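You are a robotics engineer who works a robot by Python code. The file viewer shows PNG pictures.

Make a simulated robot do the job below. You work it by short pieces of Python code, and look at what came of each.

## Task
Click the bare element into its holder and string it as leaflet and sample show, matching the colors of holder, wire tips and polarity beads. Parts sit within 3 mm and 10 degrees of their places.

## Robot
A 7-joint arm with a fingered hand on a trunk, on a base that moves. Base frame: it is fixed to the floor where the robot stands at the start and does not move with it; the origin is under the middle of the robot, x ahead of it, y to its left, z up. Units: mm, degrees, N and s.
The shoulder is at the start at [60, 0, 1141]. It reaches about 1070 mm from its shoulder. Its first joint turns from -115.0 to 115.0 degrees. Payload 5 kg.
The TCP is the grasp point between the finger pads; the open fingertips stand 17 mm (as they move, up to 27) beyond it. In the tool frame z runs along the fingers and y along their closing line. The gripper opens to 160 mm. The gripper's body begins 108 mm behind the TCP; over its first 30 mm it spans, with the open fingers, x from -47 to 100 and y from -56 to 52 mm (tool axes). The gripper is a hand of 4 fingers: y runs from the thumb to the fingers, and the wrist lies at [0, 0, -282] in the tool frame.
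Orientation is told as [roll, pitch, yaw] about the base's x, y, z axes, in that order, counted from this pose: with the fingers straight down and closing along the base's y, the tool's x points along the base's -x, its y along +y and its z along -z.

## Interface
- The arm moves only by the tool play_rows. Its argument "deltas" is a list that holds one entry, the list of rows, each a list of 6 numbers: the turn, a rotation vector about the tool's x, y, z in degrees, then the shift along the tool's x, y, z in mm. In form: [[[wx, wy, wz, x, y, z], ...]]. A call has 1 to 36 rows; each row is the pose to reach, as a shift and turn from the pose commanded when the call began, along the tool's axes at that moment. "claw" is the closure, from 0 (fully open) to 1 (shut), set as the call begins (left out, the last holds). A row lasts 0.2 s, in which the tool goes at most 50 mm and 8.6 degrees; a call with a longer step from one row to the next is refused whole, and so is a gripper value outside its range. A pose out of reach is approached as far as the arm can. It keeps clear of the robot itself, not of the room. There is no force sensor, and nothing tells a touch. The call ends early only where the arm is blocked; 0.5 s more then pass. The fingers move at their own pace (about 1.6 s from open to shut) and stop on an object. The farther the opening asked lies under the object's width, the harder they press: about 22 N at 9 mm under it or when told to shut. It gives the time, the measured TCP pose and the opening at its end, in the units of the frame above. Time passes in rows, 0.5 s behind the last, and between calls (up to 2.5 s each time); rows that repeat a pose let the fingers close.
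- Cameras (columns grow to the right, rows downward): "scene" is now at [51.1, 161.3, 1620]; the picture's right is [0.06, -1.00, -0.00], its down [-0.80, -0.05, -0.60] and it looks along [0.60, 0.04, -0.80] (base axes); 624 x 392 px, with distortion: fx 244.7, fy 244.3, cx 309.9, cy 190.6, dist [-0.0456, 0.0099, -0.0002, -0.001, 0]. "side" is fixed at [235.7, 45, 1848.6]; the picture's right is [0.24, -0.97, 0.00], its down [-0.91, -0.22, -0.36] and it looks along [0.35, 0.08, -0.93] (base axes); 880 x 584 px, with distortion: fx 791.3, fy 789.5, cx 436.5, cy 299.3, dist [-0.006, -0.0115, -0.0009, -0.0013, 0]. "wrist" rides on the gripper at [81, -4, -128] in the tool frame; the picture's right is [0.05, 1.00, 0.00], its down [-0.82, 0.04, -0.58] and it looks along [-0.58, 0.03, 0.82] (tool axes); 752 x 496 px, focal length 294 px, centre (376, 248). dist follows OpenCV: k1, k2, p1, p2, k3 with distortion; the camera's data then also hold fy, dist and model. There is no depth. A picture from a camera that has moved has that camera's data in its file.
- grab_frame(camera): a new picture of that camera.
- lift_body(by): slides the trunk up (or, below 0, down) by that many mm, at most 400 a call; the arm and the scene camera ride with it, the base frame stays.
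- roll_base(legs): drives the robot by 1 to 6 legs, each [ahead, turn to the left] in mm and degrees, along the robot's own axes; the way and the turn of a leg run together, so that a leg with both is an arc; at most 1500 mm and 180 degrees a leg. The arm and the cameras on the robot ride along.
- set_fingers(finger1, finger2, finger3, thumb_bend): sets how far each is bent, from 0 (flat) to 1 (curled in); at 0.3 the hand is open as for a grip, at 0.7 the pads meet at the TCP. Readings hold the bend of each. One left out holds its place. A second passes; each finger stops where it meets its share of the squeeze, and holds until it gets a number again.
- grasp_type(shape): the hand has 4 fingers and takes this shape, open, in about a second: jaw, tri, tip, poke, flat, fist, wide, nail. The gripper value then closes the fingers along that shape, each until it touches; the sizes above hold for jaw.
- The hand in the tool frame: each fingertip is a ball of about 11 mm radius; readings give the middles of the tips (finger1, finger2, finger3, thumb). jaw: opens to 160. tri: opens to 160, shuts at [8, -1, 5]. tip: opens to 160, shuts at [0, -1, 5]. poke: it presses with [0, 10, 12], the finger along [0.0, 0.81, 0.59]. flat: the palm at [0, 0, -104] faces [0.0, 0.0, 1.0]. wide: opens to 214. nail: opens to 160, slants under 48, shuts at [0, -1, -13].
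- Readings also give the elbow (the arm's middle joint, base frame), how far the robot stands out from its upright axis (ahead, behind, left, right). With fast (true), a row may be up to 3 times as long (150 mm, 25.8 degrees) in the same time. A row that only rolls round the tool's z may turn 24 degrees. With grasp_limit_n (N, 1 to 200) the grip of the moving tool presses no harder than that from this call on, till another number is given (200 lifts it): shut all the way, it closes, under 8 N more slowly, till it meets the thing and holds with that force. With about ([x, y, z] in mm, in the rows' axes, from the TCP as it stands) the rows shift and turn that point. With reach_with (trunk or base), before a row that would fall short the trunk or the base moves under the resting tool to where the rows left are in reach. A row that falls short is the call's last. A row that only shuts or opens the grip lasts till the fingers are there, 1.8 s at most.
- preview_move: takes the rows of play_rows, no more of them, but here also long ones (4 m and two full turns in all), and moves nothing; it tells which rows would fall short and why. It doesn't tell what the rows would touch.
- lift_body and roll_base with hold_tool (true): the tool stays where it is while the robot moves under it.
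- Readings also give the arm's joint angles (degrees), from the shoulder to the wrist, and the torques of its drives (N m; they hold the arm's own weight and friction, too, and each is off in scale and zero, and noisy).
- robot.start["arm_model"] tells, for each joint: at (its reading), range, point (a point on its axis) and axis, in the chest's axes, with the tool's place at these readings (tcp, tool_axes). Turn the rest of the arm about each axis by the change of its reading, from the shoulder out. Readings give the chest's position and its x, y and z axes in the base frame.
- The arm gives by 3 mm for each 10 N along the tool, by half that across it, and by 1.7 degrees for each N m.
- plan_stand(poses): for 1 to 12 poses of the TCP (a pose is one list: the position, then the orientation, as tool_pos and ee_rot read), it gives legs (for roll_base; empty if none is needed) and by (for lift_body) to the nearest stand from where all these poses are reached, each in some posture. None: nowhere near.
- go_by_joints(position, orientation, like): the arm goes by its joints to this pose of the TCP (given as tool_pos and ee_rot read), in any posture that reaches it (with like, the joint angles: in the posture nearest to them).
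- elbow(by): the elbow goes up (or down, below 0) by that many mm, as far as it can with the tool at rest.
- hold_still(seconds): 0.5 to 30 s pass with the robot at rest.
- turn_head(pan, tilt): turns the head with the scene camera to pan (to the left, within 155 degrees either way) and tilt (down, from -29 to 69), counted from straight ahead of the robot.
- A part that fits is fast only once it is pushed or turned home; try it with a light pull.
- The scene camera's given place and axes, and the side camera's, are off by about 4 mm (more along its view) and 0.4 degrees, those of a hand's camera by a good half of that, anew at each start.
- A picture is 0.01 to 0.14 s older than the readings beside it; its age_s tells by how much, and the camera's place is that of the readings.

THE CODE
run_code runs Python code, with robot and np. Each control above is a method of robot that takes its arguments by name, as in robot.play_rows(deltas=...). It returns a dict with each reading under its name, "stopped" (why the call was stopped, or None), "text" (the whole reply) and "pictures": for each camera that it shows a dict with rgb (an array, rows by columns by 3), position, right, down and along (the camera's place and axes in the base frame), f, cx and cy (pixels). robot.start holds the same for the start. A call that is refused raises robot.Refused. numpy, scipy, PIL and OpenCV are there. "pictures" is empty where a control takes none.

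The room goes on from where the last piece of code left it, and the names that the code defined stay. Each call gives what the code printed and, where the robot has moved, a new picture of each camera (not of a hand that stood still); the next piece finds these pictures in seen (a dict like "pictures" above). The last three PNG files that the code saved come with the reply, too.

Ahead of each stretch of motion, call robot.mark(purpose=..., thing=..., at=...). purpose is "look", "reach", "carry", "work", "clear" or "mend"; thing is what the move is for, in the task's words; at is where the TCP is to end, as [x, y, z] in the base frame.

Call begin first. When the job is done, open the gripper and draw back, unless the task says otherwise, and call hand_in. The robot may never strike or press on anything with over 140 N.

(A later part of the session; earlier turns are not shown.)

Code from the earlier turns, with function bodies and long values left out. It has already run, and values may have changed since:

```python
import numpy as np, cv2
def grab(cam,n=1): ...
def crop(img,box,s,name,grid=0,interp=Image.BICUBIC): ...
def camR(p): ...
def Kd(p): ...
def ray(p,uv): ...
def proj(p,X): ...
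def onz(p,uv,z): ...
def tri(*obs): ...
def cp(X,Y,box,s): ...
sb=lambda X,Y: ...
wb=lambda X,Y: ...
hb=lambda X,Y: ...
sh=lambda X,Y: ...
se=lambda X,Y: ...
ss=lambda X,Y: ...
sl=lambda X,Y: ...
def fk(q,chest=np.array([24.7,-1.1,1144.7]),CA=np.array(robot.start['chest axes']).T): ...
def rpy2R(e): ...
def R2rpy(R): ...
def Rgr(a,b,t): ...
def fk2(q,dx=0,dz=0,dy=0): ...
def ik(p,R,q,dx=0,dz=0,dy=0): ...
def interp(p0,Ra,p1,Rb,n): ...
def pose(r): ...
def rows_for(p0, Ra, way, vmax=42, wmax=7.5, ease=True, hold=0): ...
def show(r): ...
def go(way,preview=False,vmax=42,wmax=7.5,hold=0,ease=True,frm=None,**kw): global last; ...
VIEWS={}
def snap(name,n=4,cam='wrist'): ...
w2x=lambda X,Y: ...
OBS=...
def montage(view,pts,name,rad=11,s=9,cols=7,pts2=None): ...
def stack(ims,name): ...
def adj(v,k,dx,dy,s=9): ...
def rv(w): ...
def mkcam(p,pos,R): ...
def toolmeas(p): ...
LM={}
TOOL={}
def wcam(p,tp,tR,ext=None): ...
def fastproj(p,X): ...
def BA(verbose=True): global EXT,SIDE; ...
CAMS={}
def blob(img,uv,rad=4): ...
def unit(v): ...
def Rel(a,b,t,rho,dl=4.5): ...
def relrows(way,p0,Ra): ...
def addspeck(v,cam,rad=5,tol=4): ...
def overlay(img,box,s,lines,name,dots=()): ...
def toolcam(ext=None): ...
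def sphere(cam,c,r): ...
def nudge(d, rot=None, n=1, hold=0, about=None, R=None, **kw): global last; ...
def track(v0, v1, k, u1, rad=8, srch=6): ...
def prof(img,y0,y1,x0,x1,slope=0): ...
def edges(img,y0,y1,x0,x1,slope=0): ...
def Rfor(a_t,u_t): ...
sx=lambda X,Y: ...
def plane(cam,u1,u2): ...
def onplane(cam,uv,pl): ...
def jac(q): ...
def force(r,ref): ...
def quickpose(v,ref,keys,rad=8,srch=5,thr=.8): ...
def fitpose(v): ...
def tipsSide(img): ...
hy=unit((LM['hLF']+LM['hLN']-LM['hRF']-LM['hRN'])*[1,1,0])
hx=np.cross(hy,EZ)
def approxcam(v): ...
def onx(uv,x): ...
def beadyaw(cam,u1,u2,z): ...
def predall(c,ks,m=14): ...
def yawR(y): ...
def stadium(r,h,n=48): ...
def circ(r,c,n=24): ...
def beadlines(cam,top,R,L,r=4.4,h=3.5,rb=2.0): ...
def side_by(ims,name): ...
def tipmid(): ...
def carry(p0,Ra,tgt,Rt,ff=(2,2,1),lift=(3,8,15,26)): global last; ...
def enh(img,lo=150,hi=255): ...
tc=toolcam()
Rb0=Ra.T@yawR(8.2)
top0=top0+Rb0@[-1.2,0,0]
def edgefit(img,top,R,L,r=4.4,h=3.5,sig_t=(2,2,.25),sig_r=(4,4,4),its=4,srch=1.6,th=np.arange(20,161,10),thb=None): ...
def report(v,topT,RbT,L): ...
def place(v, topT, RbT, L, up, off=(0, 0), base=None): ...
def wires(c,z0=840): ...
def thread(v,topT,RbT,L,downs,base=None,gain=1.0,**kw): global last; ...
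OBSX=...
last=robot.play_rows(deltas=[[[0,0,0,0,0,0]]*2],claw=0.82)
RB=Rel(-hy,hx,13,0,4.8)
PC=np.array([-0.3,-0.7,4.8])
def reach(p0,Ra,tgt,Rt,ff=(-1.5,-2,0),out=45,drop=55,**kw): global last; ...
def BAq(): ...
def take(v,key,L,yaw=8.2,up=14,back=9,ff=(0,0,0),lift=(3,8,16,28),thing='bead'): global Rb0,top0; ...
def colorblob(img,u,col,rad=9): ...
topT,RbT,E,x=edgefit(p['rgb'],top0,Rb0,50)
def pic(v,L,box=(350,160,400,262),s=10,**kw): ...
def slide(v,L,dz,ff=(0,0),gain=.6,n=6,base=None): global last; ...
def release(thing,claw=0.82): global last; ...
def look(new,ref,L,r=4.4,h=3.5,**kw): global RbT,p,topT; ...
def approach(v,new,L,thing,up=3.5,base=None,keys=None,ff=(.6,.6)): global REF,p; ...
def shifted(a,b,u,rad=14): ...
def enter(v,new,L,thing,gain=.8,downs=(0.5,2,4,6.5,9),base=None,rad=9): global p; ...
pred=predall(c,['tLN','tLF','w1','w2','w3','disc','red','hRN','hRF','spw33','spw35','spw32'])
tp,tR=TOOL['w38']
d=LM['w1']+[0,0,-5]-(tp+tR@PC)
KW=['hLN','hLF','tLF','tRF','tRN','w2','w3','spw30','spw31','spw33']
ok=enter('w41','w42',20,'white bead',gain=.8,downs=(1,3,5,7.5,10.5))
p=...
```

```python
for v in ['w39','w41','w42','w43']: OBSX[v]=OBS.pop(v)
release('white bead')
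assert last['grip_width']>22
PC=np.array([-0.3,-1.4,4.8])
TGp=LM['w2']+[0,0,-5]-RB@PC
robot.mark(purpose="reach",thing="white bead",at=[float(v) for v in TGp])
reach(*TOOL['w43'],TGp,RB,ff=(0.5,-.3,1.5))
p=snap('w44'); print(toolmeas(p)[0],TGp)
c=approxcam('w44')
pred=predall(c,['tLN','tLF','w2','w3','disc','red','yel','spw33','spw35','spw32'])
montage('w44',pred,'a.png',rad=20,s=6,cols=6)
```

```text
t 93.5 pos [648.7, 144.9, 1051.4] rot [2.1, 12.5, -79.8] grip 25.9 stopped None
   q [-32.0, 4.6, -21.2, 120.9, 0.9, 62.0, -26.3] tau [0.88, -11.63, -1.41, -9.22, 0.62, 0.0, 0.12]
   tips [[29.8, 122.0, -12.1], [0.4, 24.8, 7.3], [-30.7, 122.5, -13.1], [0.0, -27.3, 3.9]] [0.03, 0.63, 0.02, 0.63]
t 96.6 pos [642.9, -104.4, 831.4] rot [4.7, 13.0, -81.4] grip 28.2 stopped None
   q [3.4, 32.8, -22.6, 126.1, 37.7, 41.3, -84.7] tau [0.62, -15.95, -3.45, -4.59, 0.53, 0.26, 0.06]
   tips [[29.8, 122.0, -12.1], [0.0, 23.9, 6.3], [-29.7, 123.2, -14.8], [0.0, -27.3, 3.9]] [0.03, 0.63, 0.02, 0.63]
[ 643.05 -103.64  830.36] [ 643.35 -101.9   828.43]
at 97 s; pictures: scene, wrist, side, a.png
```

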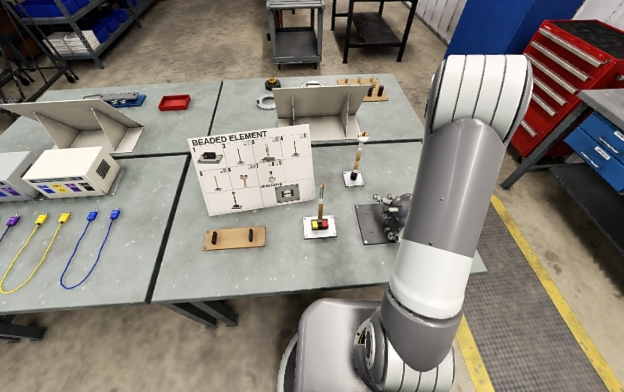

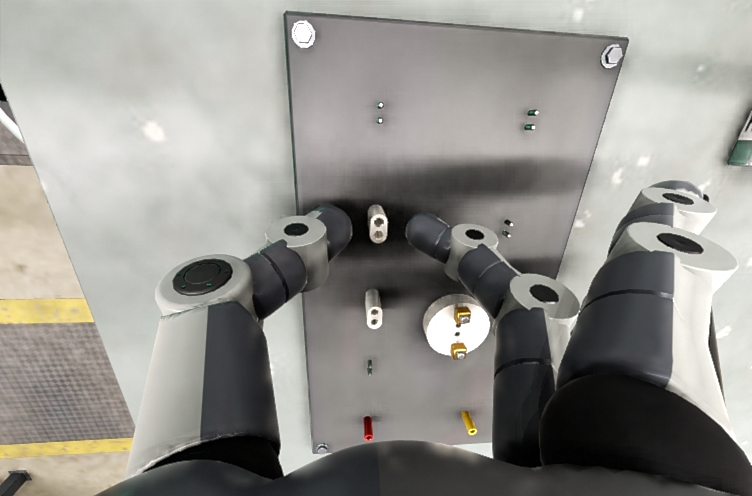

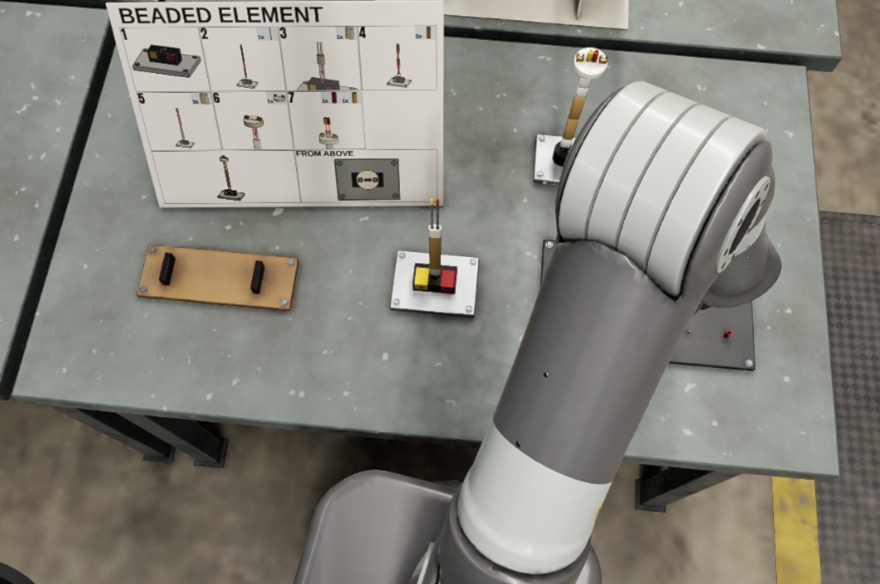

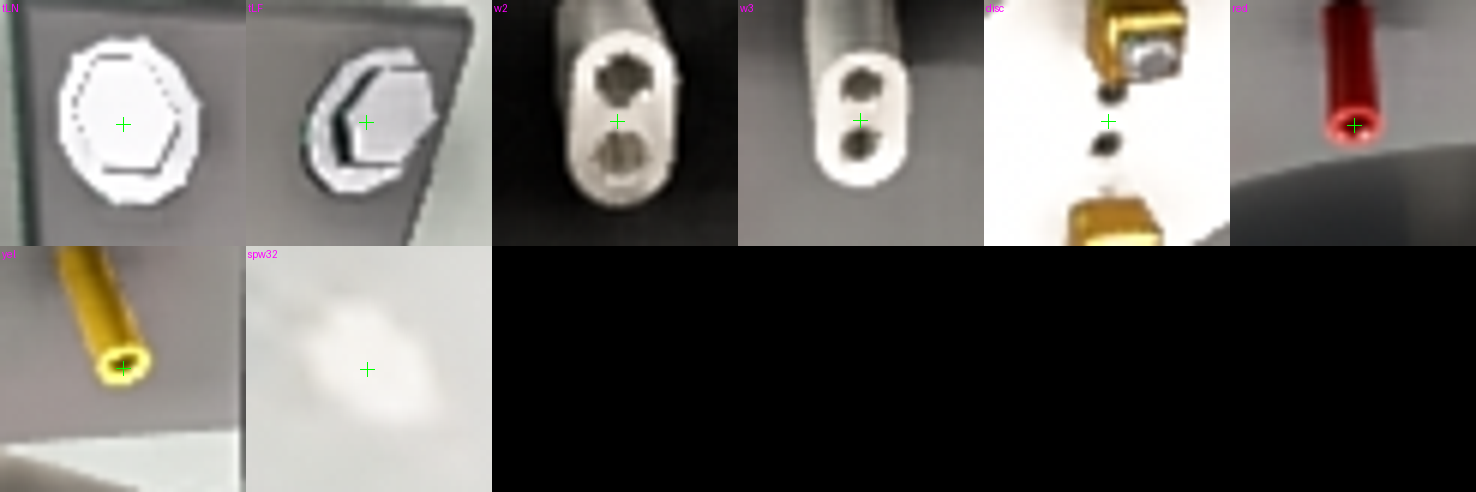

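```python
OBS['w44']={k:tuple(pred[k]) for k in ['tLN','tLF','w2','w3','disc','red','yel','spw32']}
for k,d in {'tLN':(5,-3),'tLF':(5,-2),'w2':(5,-3),'w3':(1,-2),'disc':(0,-2),'red':(-1,1),'yel':(0,-4),'spw32':(3,-5)}.items(): adj('w44',k,*d,s=6)
BAq()
tp,tR=TOOL['w44']; d=LM['w2']+[0,0,-5]-(tp+tR@PC); print(tp,d)
nudge(d,claw=1.0,grasp_limit_n=6,hold=4)
p=snap('w45'); quickpose('w45','w44',['tLN','tLF','w3','disc','red','yel','spw32'],rad=9,thr=.7)
overlay(p['rgb'],(330,190,430,280),8,beadlines(CAMS['w45'],LM['w2'],yawR(8.2),20),'b.png')
assert 3.5<last['grip_width']<10
tgt=take('w45','w2',20,thing='white bead',up=16,back=10,ff=(-1,0,0),lift=(3,8,15,26))
KW=['hLN','hLF','tLF','tRF','tRN','w3','spw30','spw31','spw33']
look('w46','w40',20,r=4.25)
```

```text
EXT [ 0.56 -1.46  1.15  0.06 -0.07  0.15] sd [0.59 0.67 0.74 0.07 0.08 0.06] SIDE [-0.64 -0.1   2.39 -0.08 -0.   -0.  ] pp [-0.01  0.01]
w44 dpose [-0.17 -0.22  0.02 -0.02 -0.    0.06] rms 0.1 {}
s0 {}
[ 642.88 -103.86  830.38] [ 0.57  1.98 -1.96]
t 98.0 pos [643.1, -101.2, 829.1] rot [4.5, 12.9, -81.4] grip 5.0 stopped None
   q [3.2, 32.9, -22.4, 126.2, 38.0, 41.0, -84.5] tau [1.13, -15.01, -3.71, -5.57, 0.73, 0.1, -0.03]
   tips [[29.9, 121.5, -13.4], [-0.4, 13.9, 5.9], [-29.8, 121.2, -12.8], [-0.3, -14.9, 4.4]] [0.04, 0.68, 0.04, 0.69]
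w45 tool [ 643.01 -101.03  829.55] [  4.61  12.94 -81.46] d [-0.23 -0.08  0.28  0.02 -0.02 -0.02] n 6 res {'tLN': 0.1, 'tLF': 0.2, 'w3': 0.1, 'disc': 0.2, 'yel': 0.1, 'spw32': 0.1}
t 101.6 pos [649.7, 135.3, 1097.3] rot [4.6, 12.6, -80.4] grip 4.1 stopped None
   q [-28.1, -1.0, -17.8, 119.6, -3.4, 66.3, -24.6] tau [2.07, -9.84, -1.5, -8.99, 0.85, -0.24, 0.05]
   tips [[30.4, 108.9, -2.7], [0.5, 13.8, 7.6], [-29.4, 110.1, -4.5], [0.1, -14.2, 3.8]] [0.15, 0.68, 0.14, 0.69]
w46 tool [ 648.25  136.45 1096.84] [  4.65  12.68 -80.33] d [-0.43  0.37 -0.07  0.03  0.05  0.02] n 6 res {'tLF': 0.1, 'tRF': 0.1, 'tRN': 0.2, 'w3': 0.0, 'spw30': 0.1, 'spw31': 0.1}
yT off [0.36 0.61]
w46 tool [ 647.99  136.73 1096.67] [  4.68  12.64 -80.31] d [-0.68  0.64 -0.23 -0.01  0.02  0.03] n 7 res {'tLF': 0.1, 'tRF': 0.2, 'tRN': 0.2, 'w3': 0.0, 'spw30': 0.1, 'spw31': 0.1, 'yT': 0.1}
[ 0.46  0.23 -0.    0.56 -3.33  4.41 -0.43]
bottom-tips: across -0.13 along -9.51 up 17.23  lean deg (hx,hy) [-3.4 -0.5] yaw 13.8
at 102 s; pictures: scene, wrist, side, b.png, a.png
```

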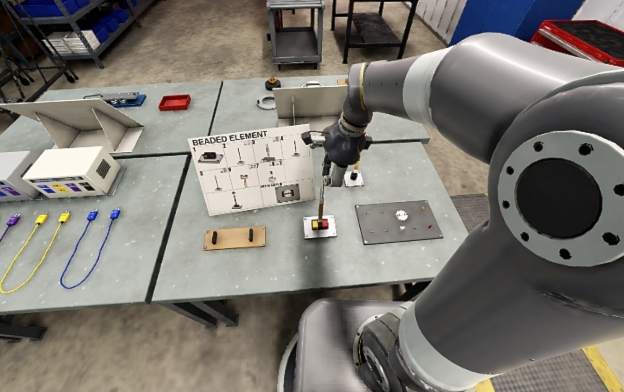

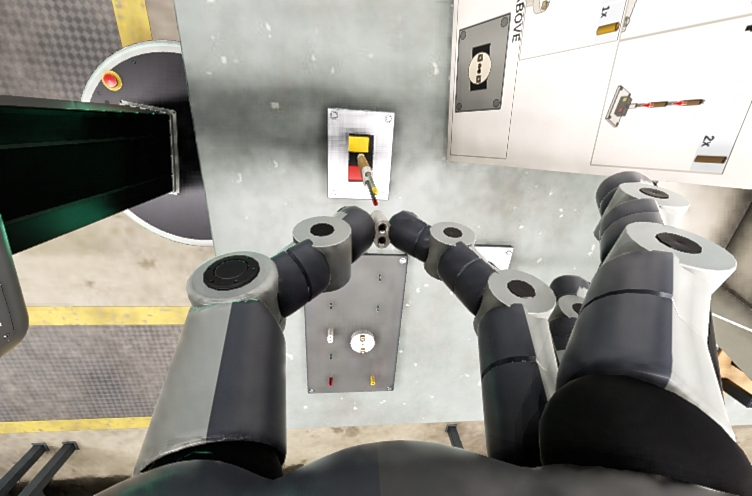

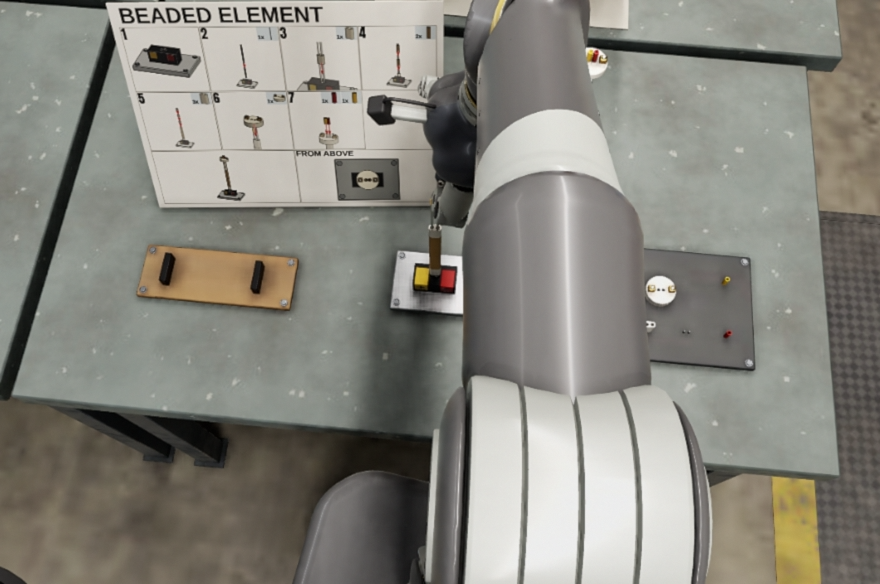

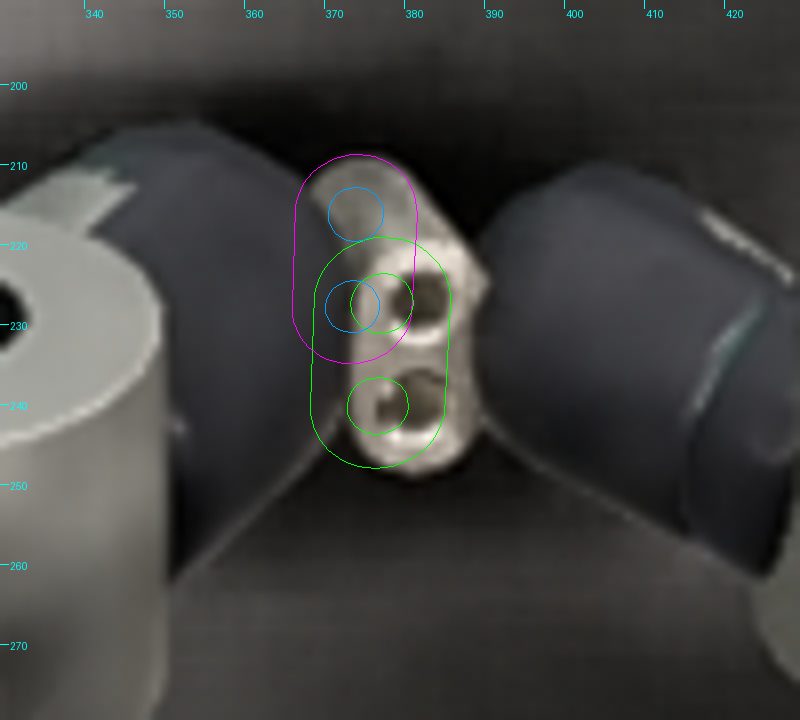

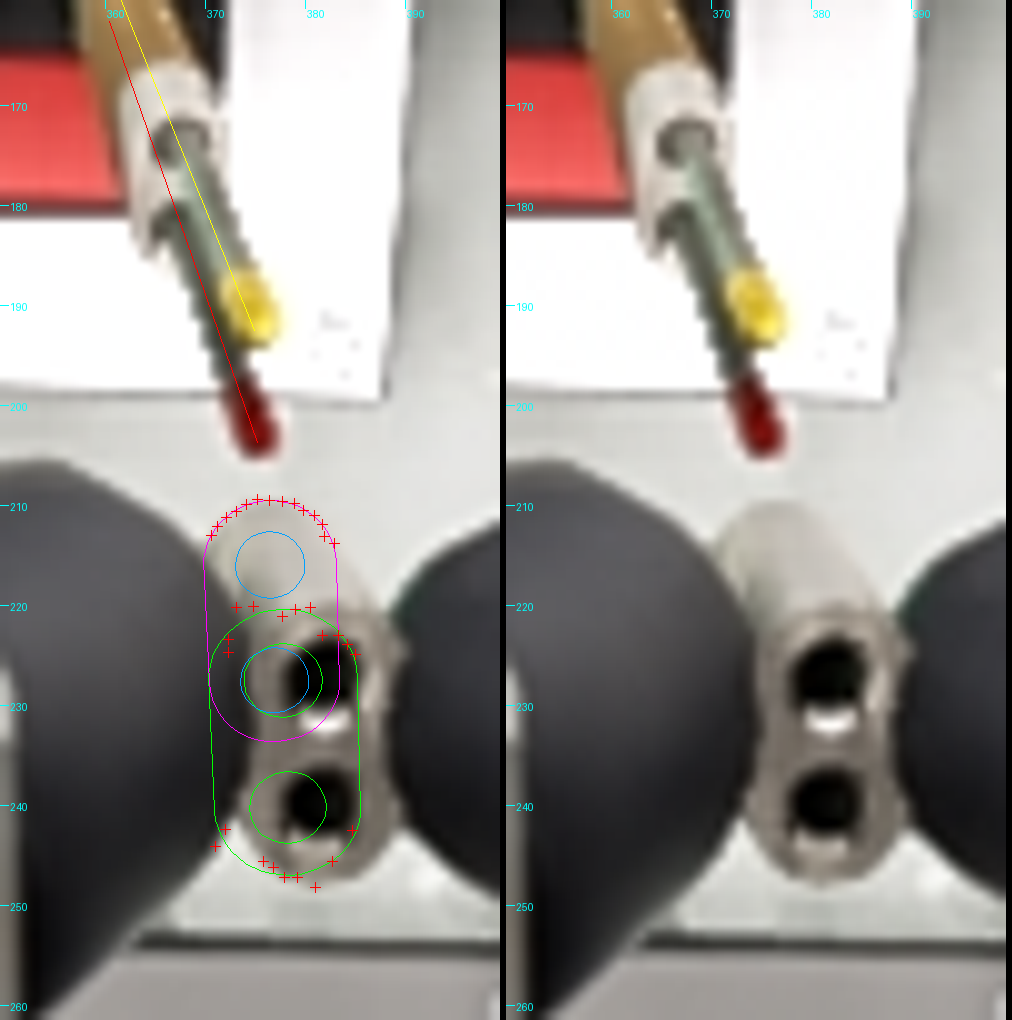

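```python
def initfit(img,top0,Rb0,L,h=3.5):
    # start the fit from the dark bores
    g=cv2.GaussianBlur(img.astype(np.float32).mean(2),(0,0),1.5); best=None
    for dx in np.arange(-4,4.01,.25):
        for dy in np.arange(-2,2.01,.25):
            t=top0+Rb0@[dx,dy,0]; P=np.array([t+Rb0@[0,s*h,0] for s in(1,-1)]); Q=np.array([t+Rb0@[0,s,0] for s in(0,h+3.3,-h-3.3)])
            f=lambda U:np.mean([cv2.getRectSubPix(g,(1,1),tuple(map(float,u)))[0,0] for u in fastproj(tc,U)])
            c=f(P)-f(Q)
            if best is None or c<best[0]: best=(c,dx,dy)
    _,dx,dy=best; print('bores moved',dx,dy)
    return top0+Rb0@[dx,dy,0],Rb0@rv(np.array([0,np.degrees(0.5*dx/L),0]))
def refit(v,L,r=4.25,h=3.5,**kw):
    global topT,RbT
    img=VIEWS[v]['rgb']; t,R=initfit(img,top0,Rb0,L,h)
    topT,RbT,E,x=edgefit(img,t,R,L,r=r,h=h,**kw); print(x); report(v,topT,RbT,L); c=CAMS[v]
    side_by([overlay(img,(350,180,400,262),12,beadlines(tc,topT,RbT,L,r=r+x[6],h=h)+wires(c),None,dots=[(e,(255,0,0)) for e in E]),overlay(enh(img,100,255),(350,180,400,262),12,[],None)],'a.png')
refit('w46',20)
```

```text
bores moved 2.25 0.75
[ 0.39 -0.57  0.01 -0.8   0.88 -0.81 -0.06]
bottom-tips: across -0.52 along -10.08 up 17.24  lean deg (hx,hy) [4.  1.2] yaw 8.6
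at 102 s; pictures: a.png
```

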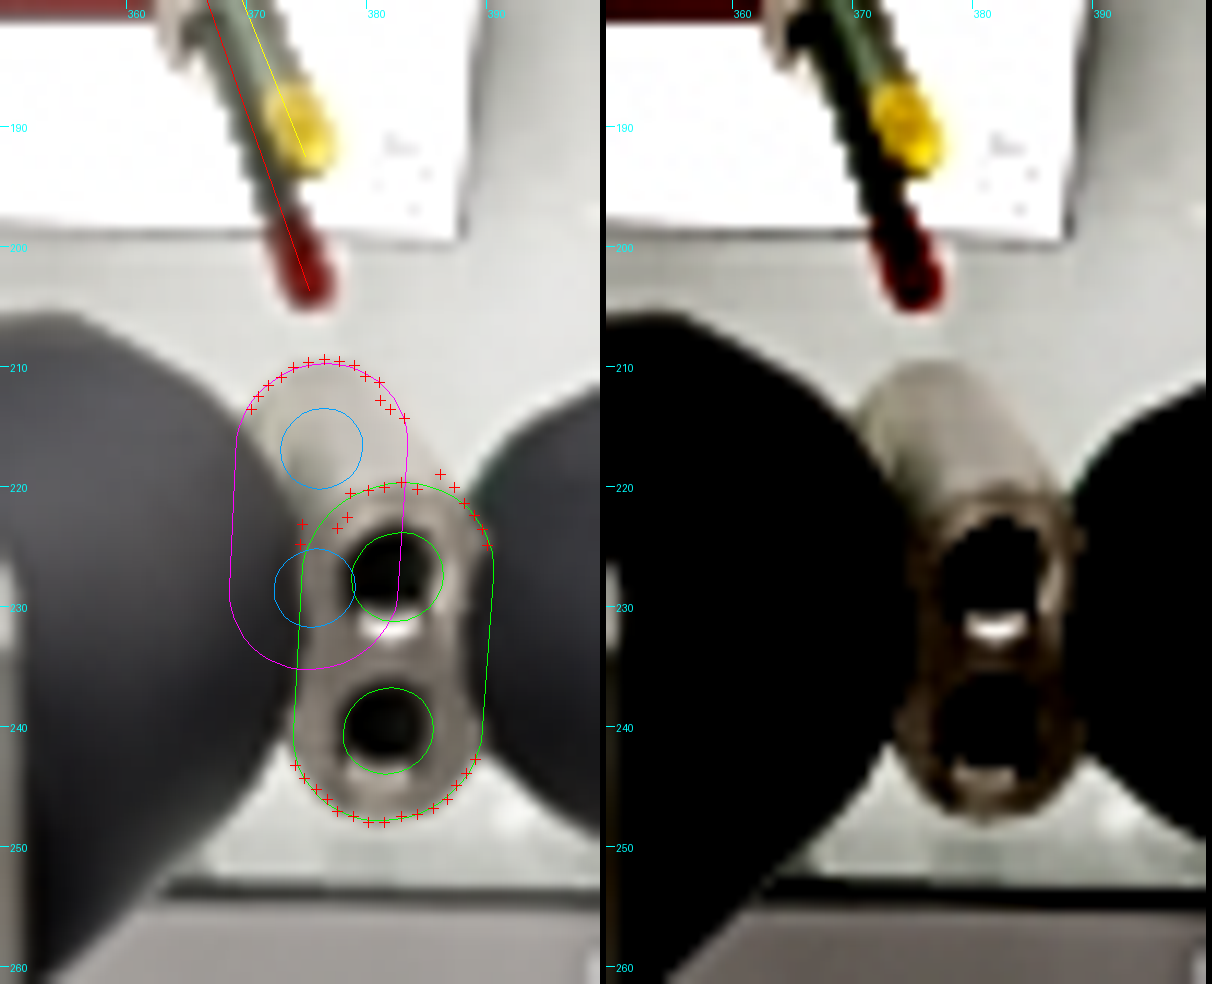

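```python
RbT=RbT@rv(np.array([0,0,1.0]))
approach('w46','w47',20,'white bead',up=4.5,ff=(.6,.3)); pic('w47',20,r=4.25)
```

```text
t 103.0 pos [648.3, 147.3, 1082.8] rot [9.0, 14.0, -79.2] grip 4.1 stopped None
   q [-28.4, -2.3, -17.1, 123.9, 1.6, 57.9, -24.0] tau [0.47, -9.77, -0.89, -9.58, 0.55, -0.18, 0.01]
   tips [[30.4, 108.9, -2.7], [0.5, 13.8, 7.6], [-29.4, 110.1, -4.5], [0.1, -14.2, 3.8]] [0.15, 0.68, 0.14, 0.69]
w47 tool [ 648.32  147.46 1082.28] [  8.95  14.01 -79.21] d [-0.28  0.    0.35  0.01  0.05  0.09] n 6 res {'tLF': 0.2, 'tRF': 0.2, 'tRN': 0.0, 'w3': 0.2, 'spw30': 0.2, 'spw31': 0.1}
bottom-tips: across 2.84 along 1.05 up 2.93  lean deg (hx,hy) [-0.1 -0.3] yaw 9.7
at 103 s; pictures: scene, wrist, side, a.png
```

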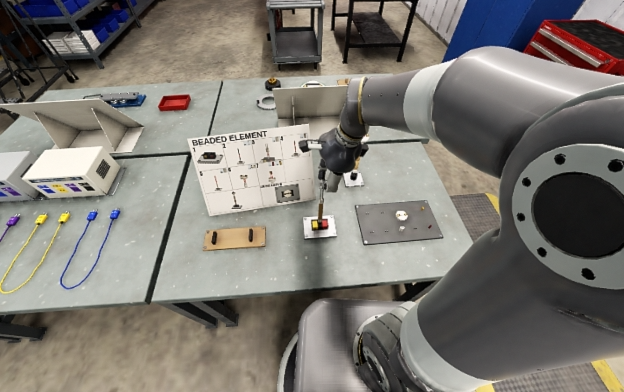

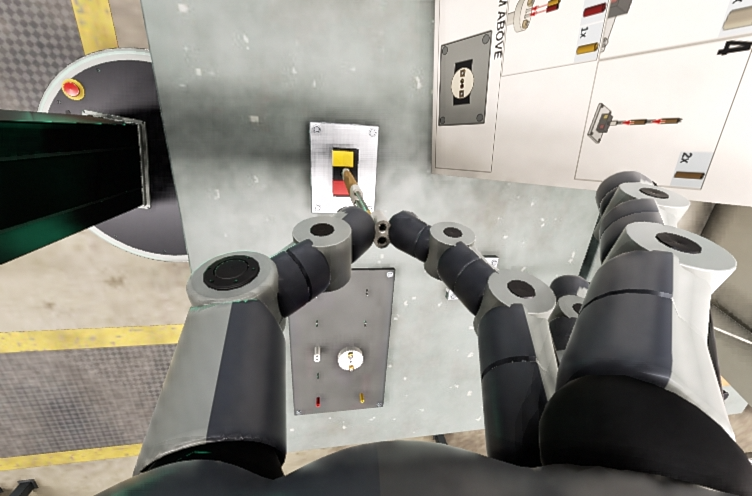

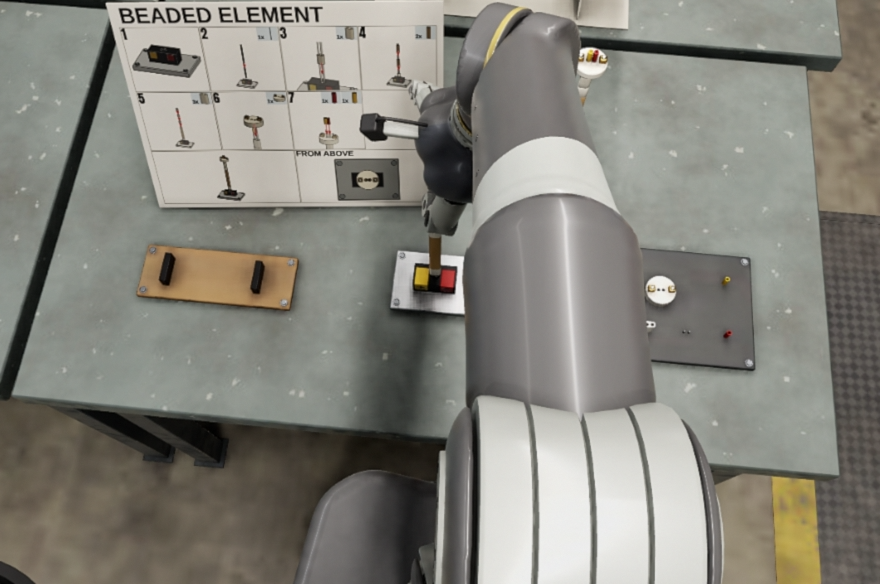

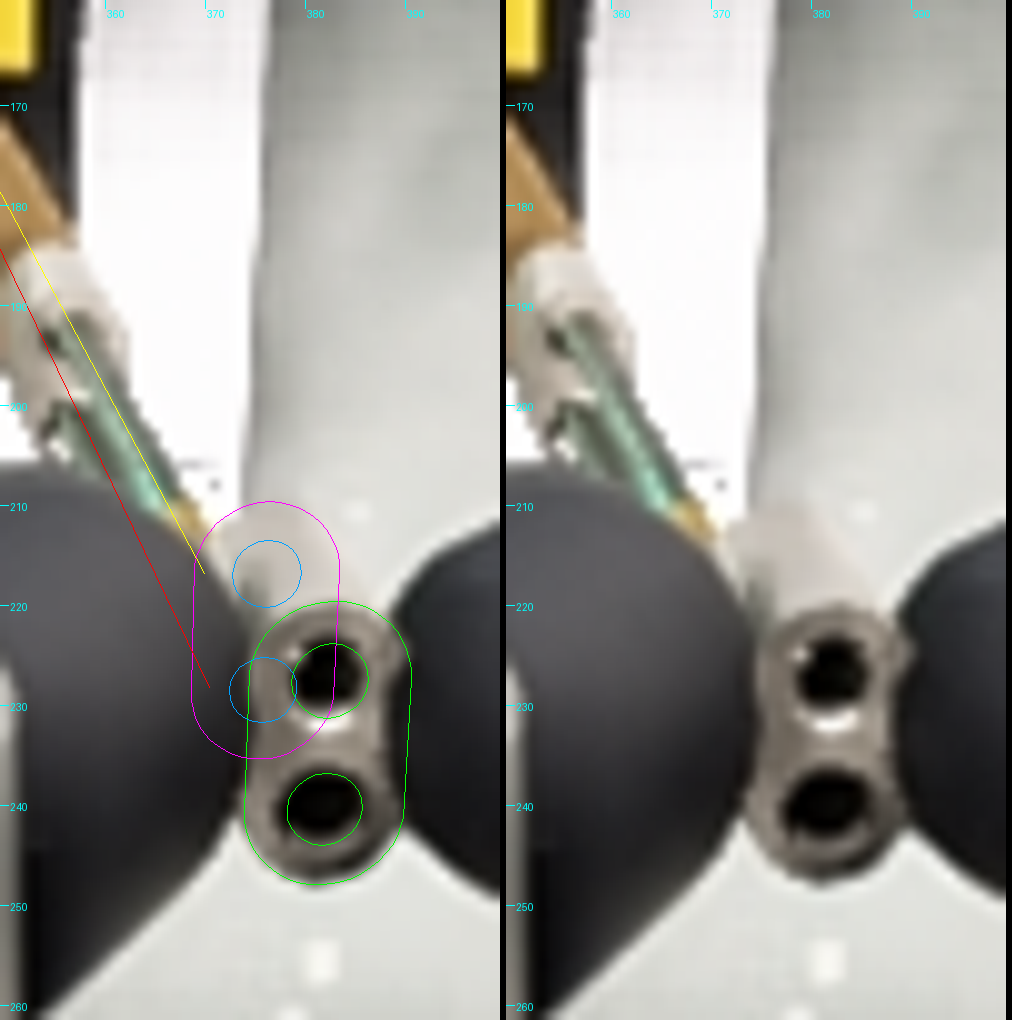

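```python
nudge(-2.6*hx-0.9*hy,n=2); REF=last
p=snap('w48'); quickpose('w48','w47',KW,rad=5,srch=4,thr=.7); report('w48',topT,RbT,20); pic('w48',20,r=4.25)
```

```text
t 103.7 pos [645.9, 147.4, 1081.8] rot [9.0, 14.1, -79.2] grip 4.1 stopped None
   q [-28.4, -2.6, -17.1, 124.3, 1.6, 57.8, -24.0] tau [1.28, -9.3, -1.44, -9.87, 0.65, -0.25, 0.13]
   tips [[30.4, 108.9, -2.7], [0.5, 13.8, 7.6], [-29.4, 110.1, -4.5], [0.1, -14.2, 3.8]] [0.15, 0.68, 0.14, 0.69]
w48 tool [ 646.6   146.5  1082.02] [  8.95  14.04 -79.2 ] d [ 0.   -0.7   0.28 -0.02  0.    0.07] n 6 res {'tLF': 0.4, 'tRF': 0.1, 'tRN': 0.2, 'w3': 0.2, 'spw30': 0.1, 'spw31': 0.1}
bottom-tips: across 1.00 along 0.35 up 2.67  lean deg (hx,hy) [-0.1 -0.4] yaw 9.7
at 104 s; pictures: scene, wrist, side, a.png
```

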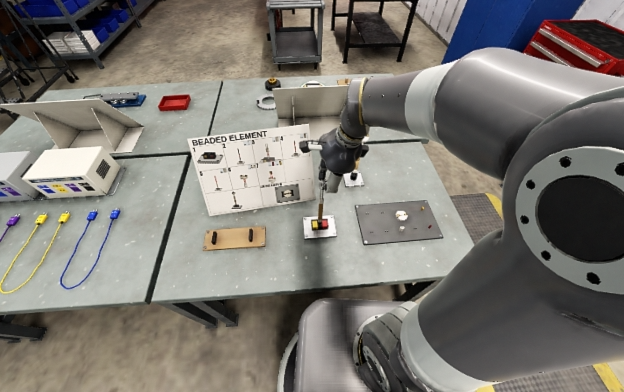

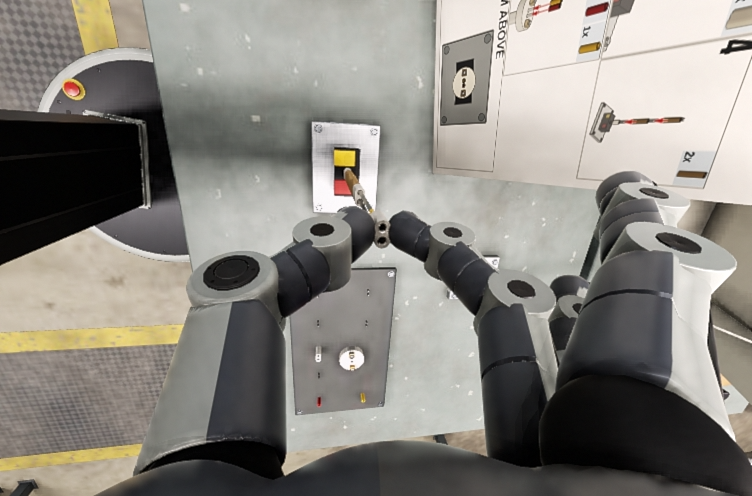

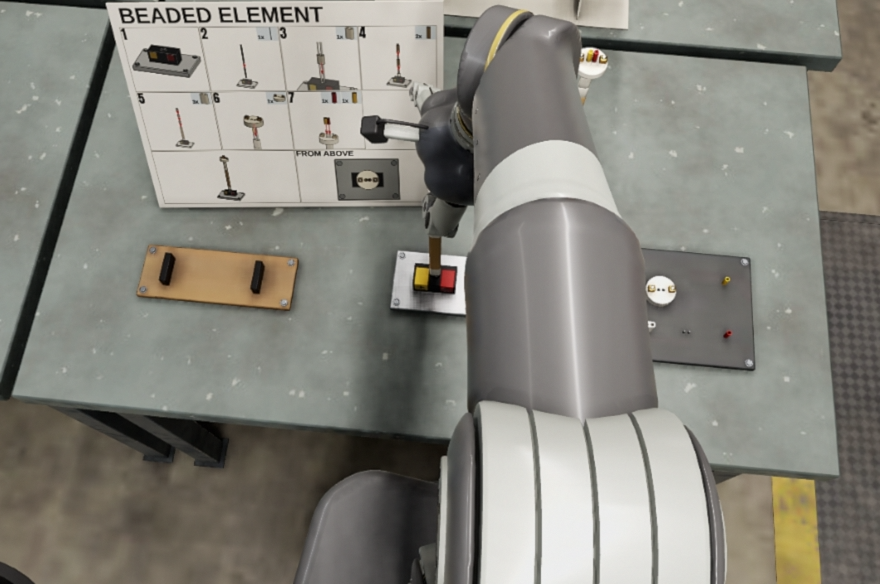

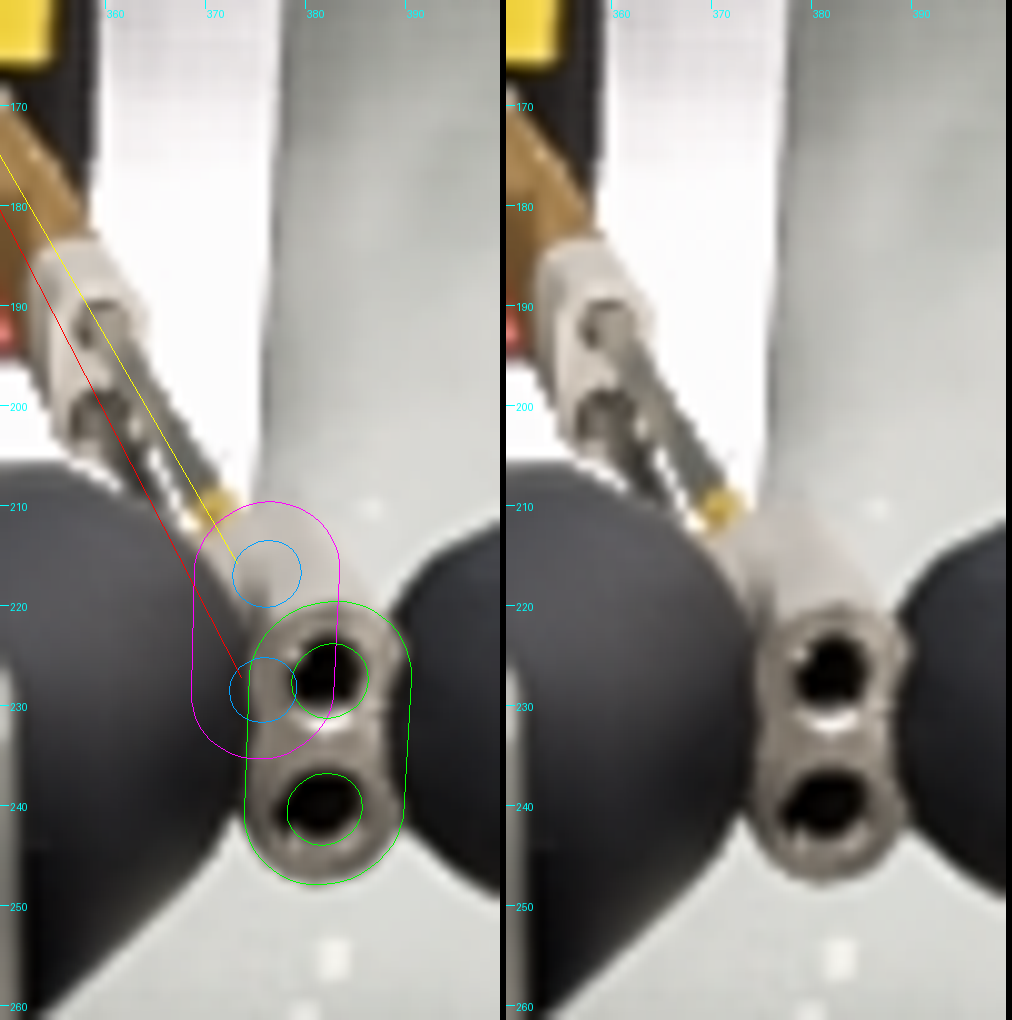

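```python
ok=enter('w48','w49',20,'white bead',gain=.85,downs=(0.3,2,4,6.5,9.5))
if ok:
    slide('w49',20,22,ff=(-.3,0),n=4)
    p=snap('w50'); quickpose('w50','w49',KW,rad=5,srch=4,thr=.7); report('w50',topT,RbT,20); pic('w50',20,r=4.25,box=(350,180,400,275))
else: pic('w49',20,r=4.25)
```

```text
t 105.1 pos [643.5, 145.7, 1073.2] rot [8.9, 14.1, -79.2] grip 4.1 stopped None
   q [-28.3, -2.1, -17.1, 125.2, 2.6, 56.3, -24.4] tau [0.09, -10.13, -1.3, -9.33, 0.55, -0.35, 0.08]
   tips [[30.4, 108.9, -2.7], [0.5, 13.8, 7.6], [-29.4, 110.1, -4.5], [0.1, -14.2, 3.8]] [0.15, 0.68, 0.14, 0.69]
F [ 0.11 -0.07  0.29]
w49 tool [ 644.35  145.75 1072.88] [  8.92  14.03 -79.22] d [ 0.74 -0.38 -0.11  0.02 -0.04  0.06] n 6 res {'tLF': 0.5, 'tRF': 0.2, 'tRN': 0.2, 'w3': 0.2, 'spw30': 0.1, 'spw31': 0.1}
bottom-tips: across -1.34 along -0.07 up -6.46  lean deg (hx,hy) [-0.1 -0.4] yaw 9.7
shift in pinch px [0. 0.] 0.9483335018157959
t 106.3 pos [646.4, 145.2, 1049.2] rot [9.0, 14.1, -79.2] grip 4.1 stopped None
   q [-28.0, -0.1, -17.1, 127.0, 5.7, 52.4, -25.6] tau [0.89, -10.57, -1.1, -8.92, 0.59, -0.3, 0.05]
   tips [[30.4, 108.9, -2.7], [0.5, 13.8, 7.6], [-29.4, 110.1, -4.5], [0.1, -14.2, 3.8]] [0.15, 0.68, 0.14, 0.69]
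F [ 0.67  0.29 -0.13]
w50 tool [ 645.29  145.79 1049.58] [  8.9   14.07 -79.21] d [-0.64 -0.12  0.57  0.04  0.06  0.01] n 6 res {'tLF': 0.5, 'tRF': 0.4, 'tRN': 0.3, 'w3': 0.1, 'spw30': 0.2, 'spw31': 0.1}
bottom-tips: across -0.42 along -0.15 up -29.77  lean deg (hx,hy) [-0.  -0.4] yaw 9.7
at 106 s; pictures: scene, wrist, side, a.png
```

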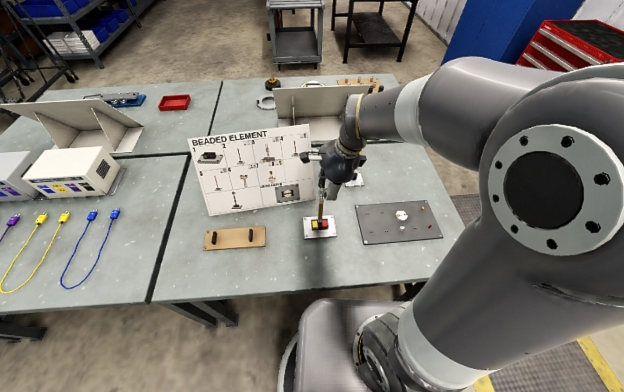

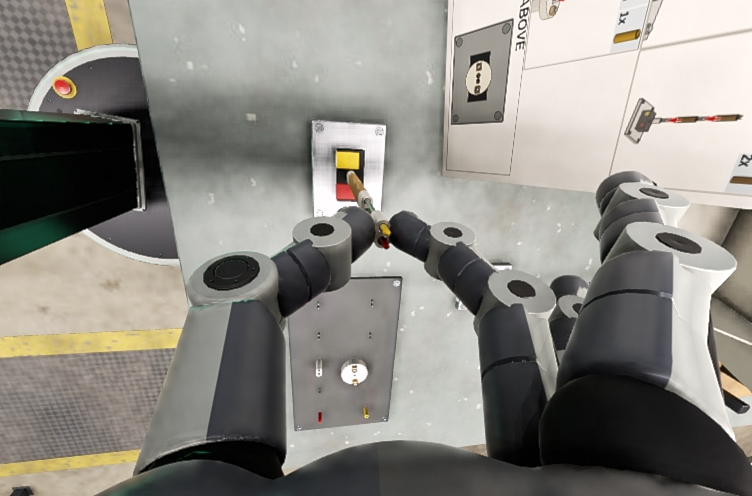

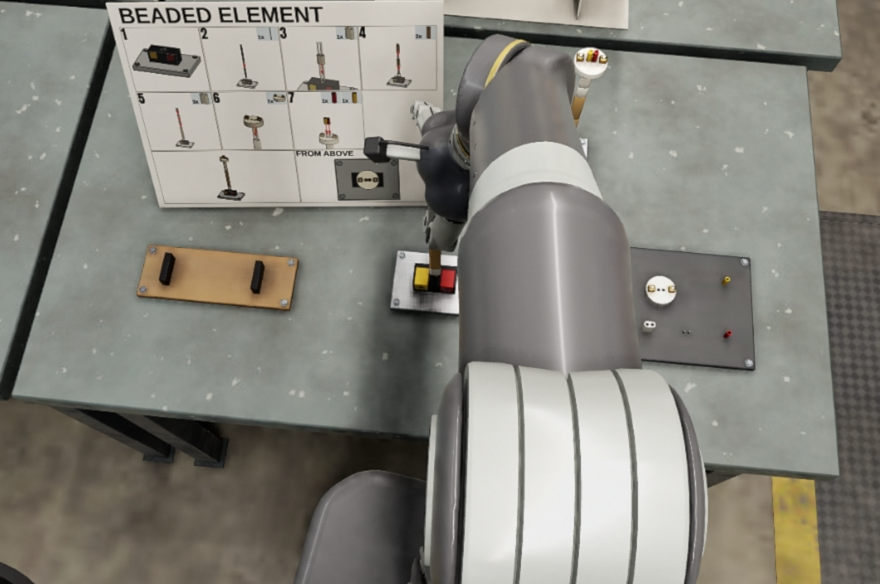

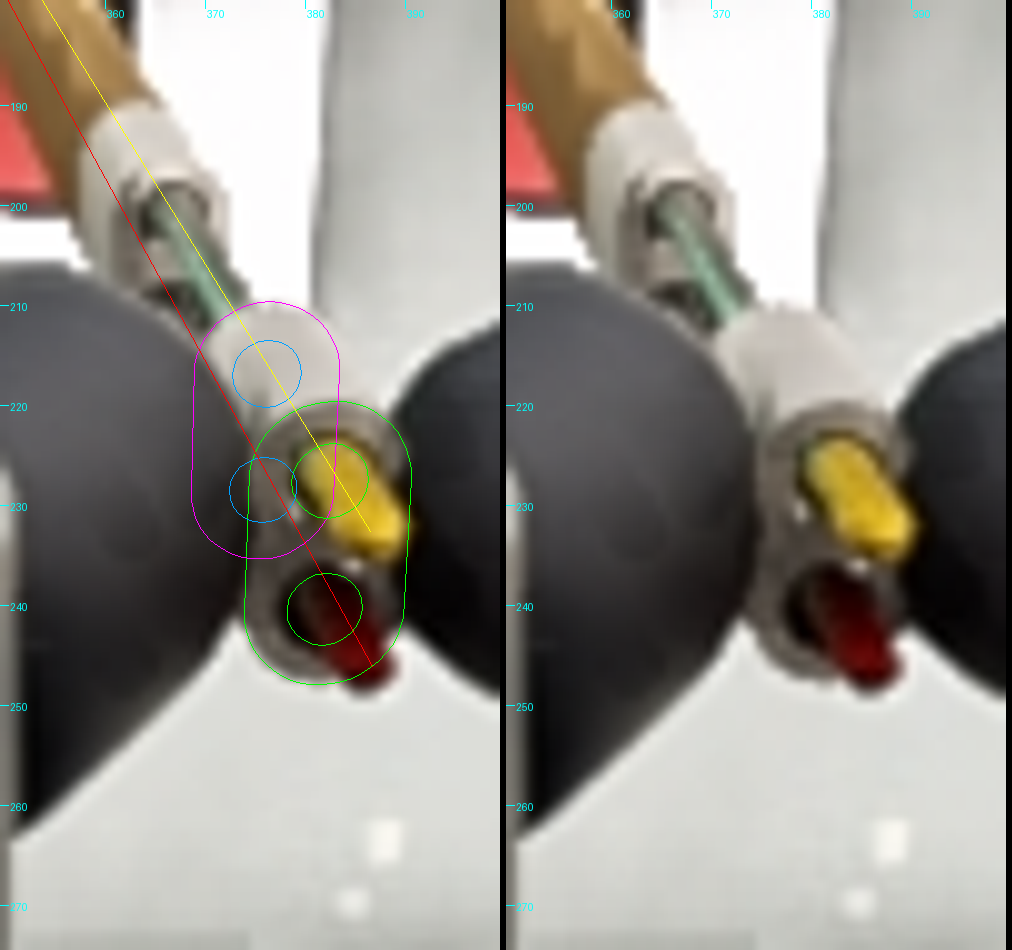

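```python
for v in ['w45','w47','w48','w49','w50']: OBSX[v]=OBS.pop(v)
release('white bead')
assert last['grip_width']>22
PC=np.array([-0.3,-0.8,4.8])
TGp=LM['w3']+[0,0,-5]-RB@PC
robot.mark(purpose="reach",thing="white bead",at=[float(v) for v in TGp])
reach(*TOOL['w50'],TGp,RB,ff=(0,0,1.5))
p=snap('w51'); print(toolmeas(p)[0],TGp)
c=approxcam('w51')
pred=predall(c,['tRN','tRF','w3','disc','red','yel','spw20','spw22','spw36'])
montage('w51',pred,'a.png',rad=20,s=6,cols=6)
```

```text
t 108.0 pos [646.4, 145.2, 1049.5] rot [9.0, 14.1, -79.2] grip 27.1 stopped None
   q [-28.0, -0.1, -17.1, 127.0, 5.7, 52.4, -25.6] tau [0.79, -9.94, -1.12, -9.16, 0.72, -0.34, 0.0]
   tips [[29.7, 120.0, -11.2], [0.0, 24.5, 7.0], [-30.5, 122.2, -13.1], [-0.5, -27.1, 4.1]] [0.04, 0.63, 0.02, 0.63]
t 111.0 pos [649.8, -158.2, 831.9] rot [4.8, 12.9, -81.5] grip 27.3 stopped None
   q [7.9, 35.7, -25.0, 120.9, 34.8, 46.2, -89.4] tau [0.44, -17.03, -5.14, -5.16, 0.52, 0.39, 0.07]
   tips [[29.6, 125.2, -15.4], [0.0, 24.5, 7.0], [-30.4, 122.7, -12.2], [-0.5, -27.1, 4.1]] [0.01, 0.63, 0.03, 0.63]
[ 649.2  -157.79  831.69] [ 650.69 -156.45  828.17]
at 111 s; pictures: scene, wrist, side, a.png
```

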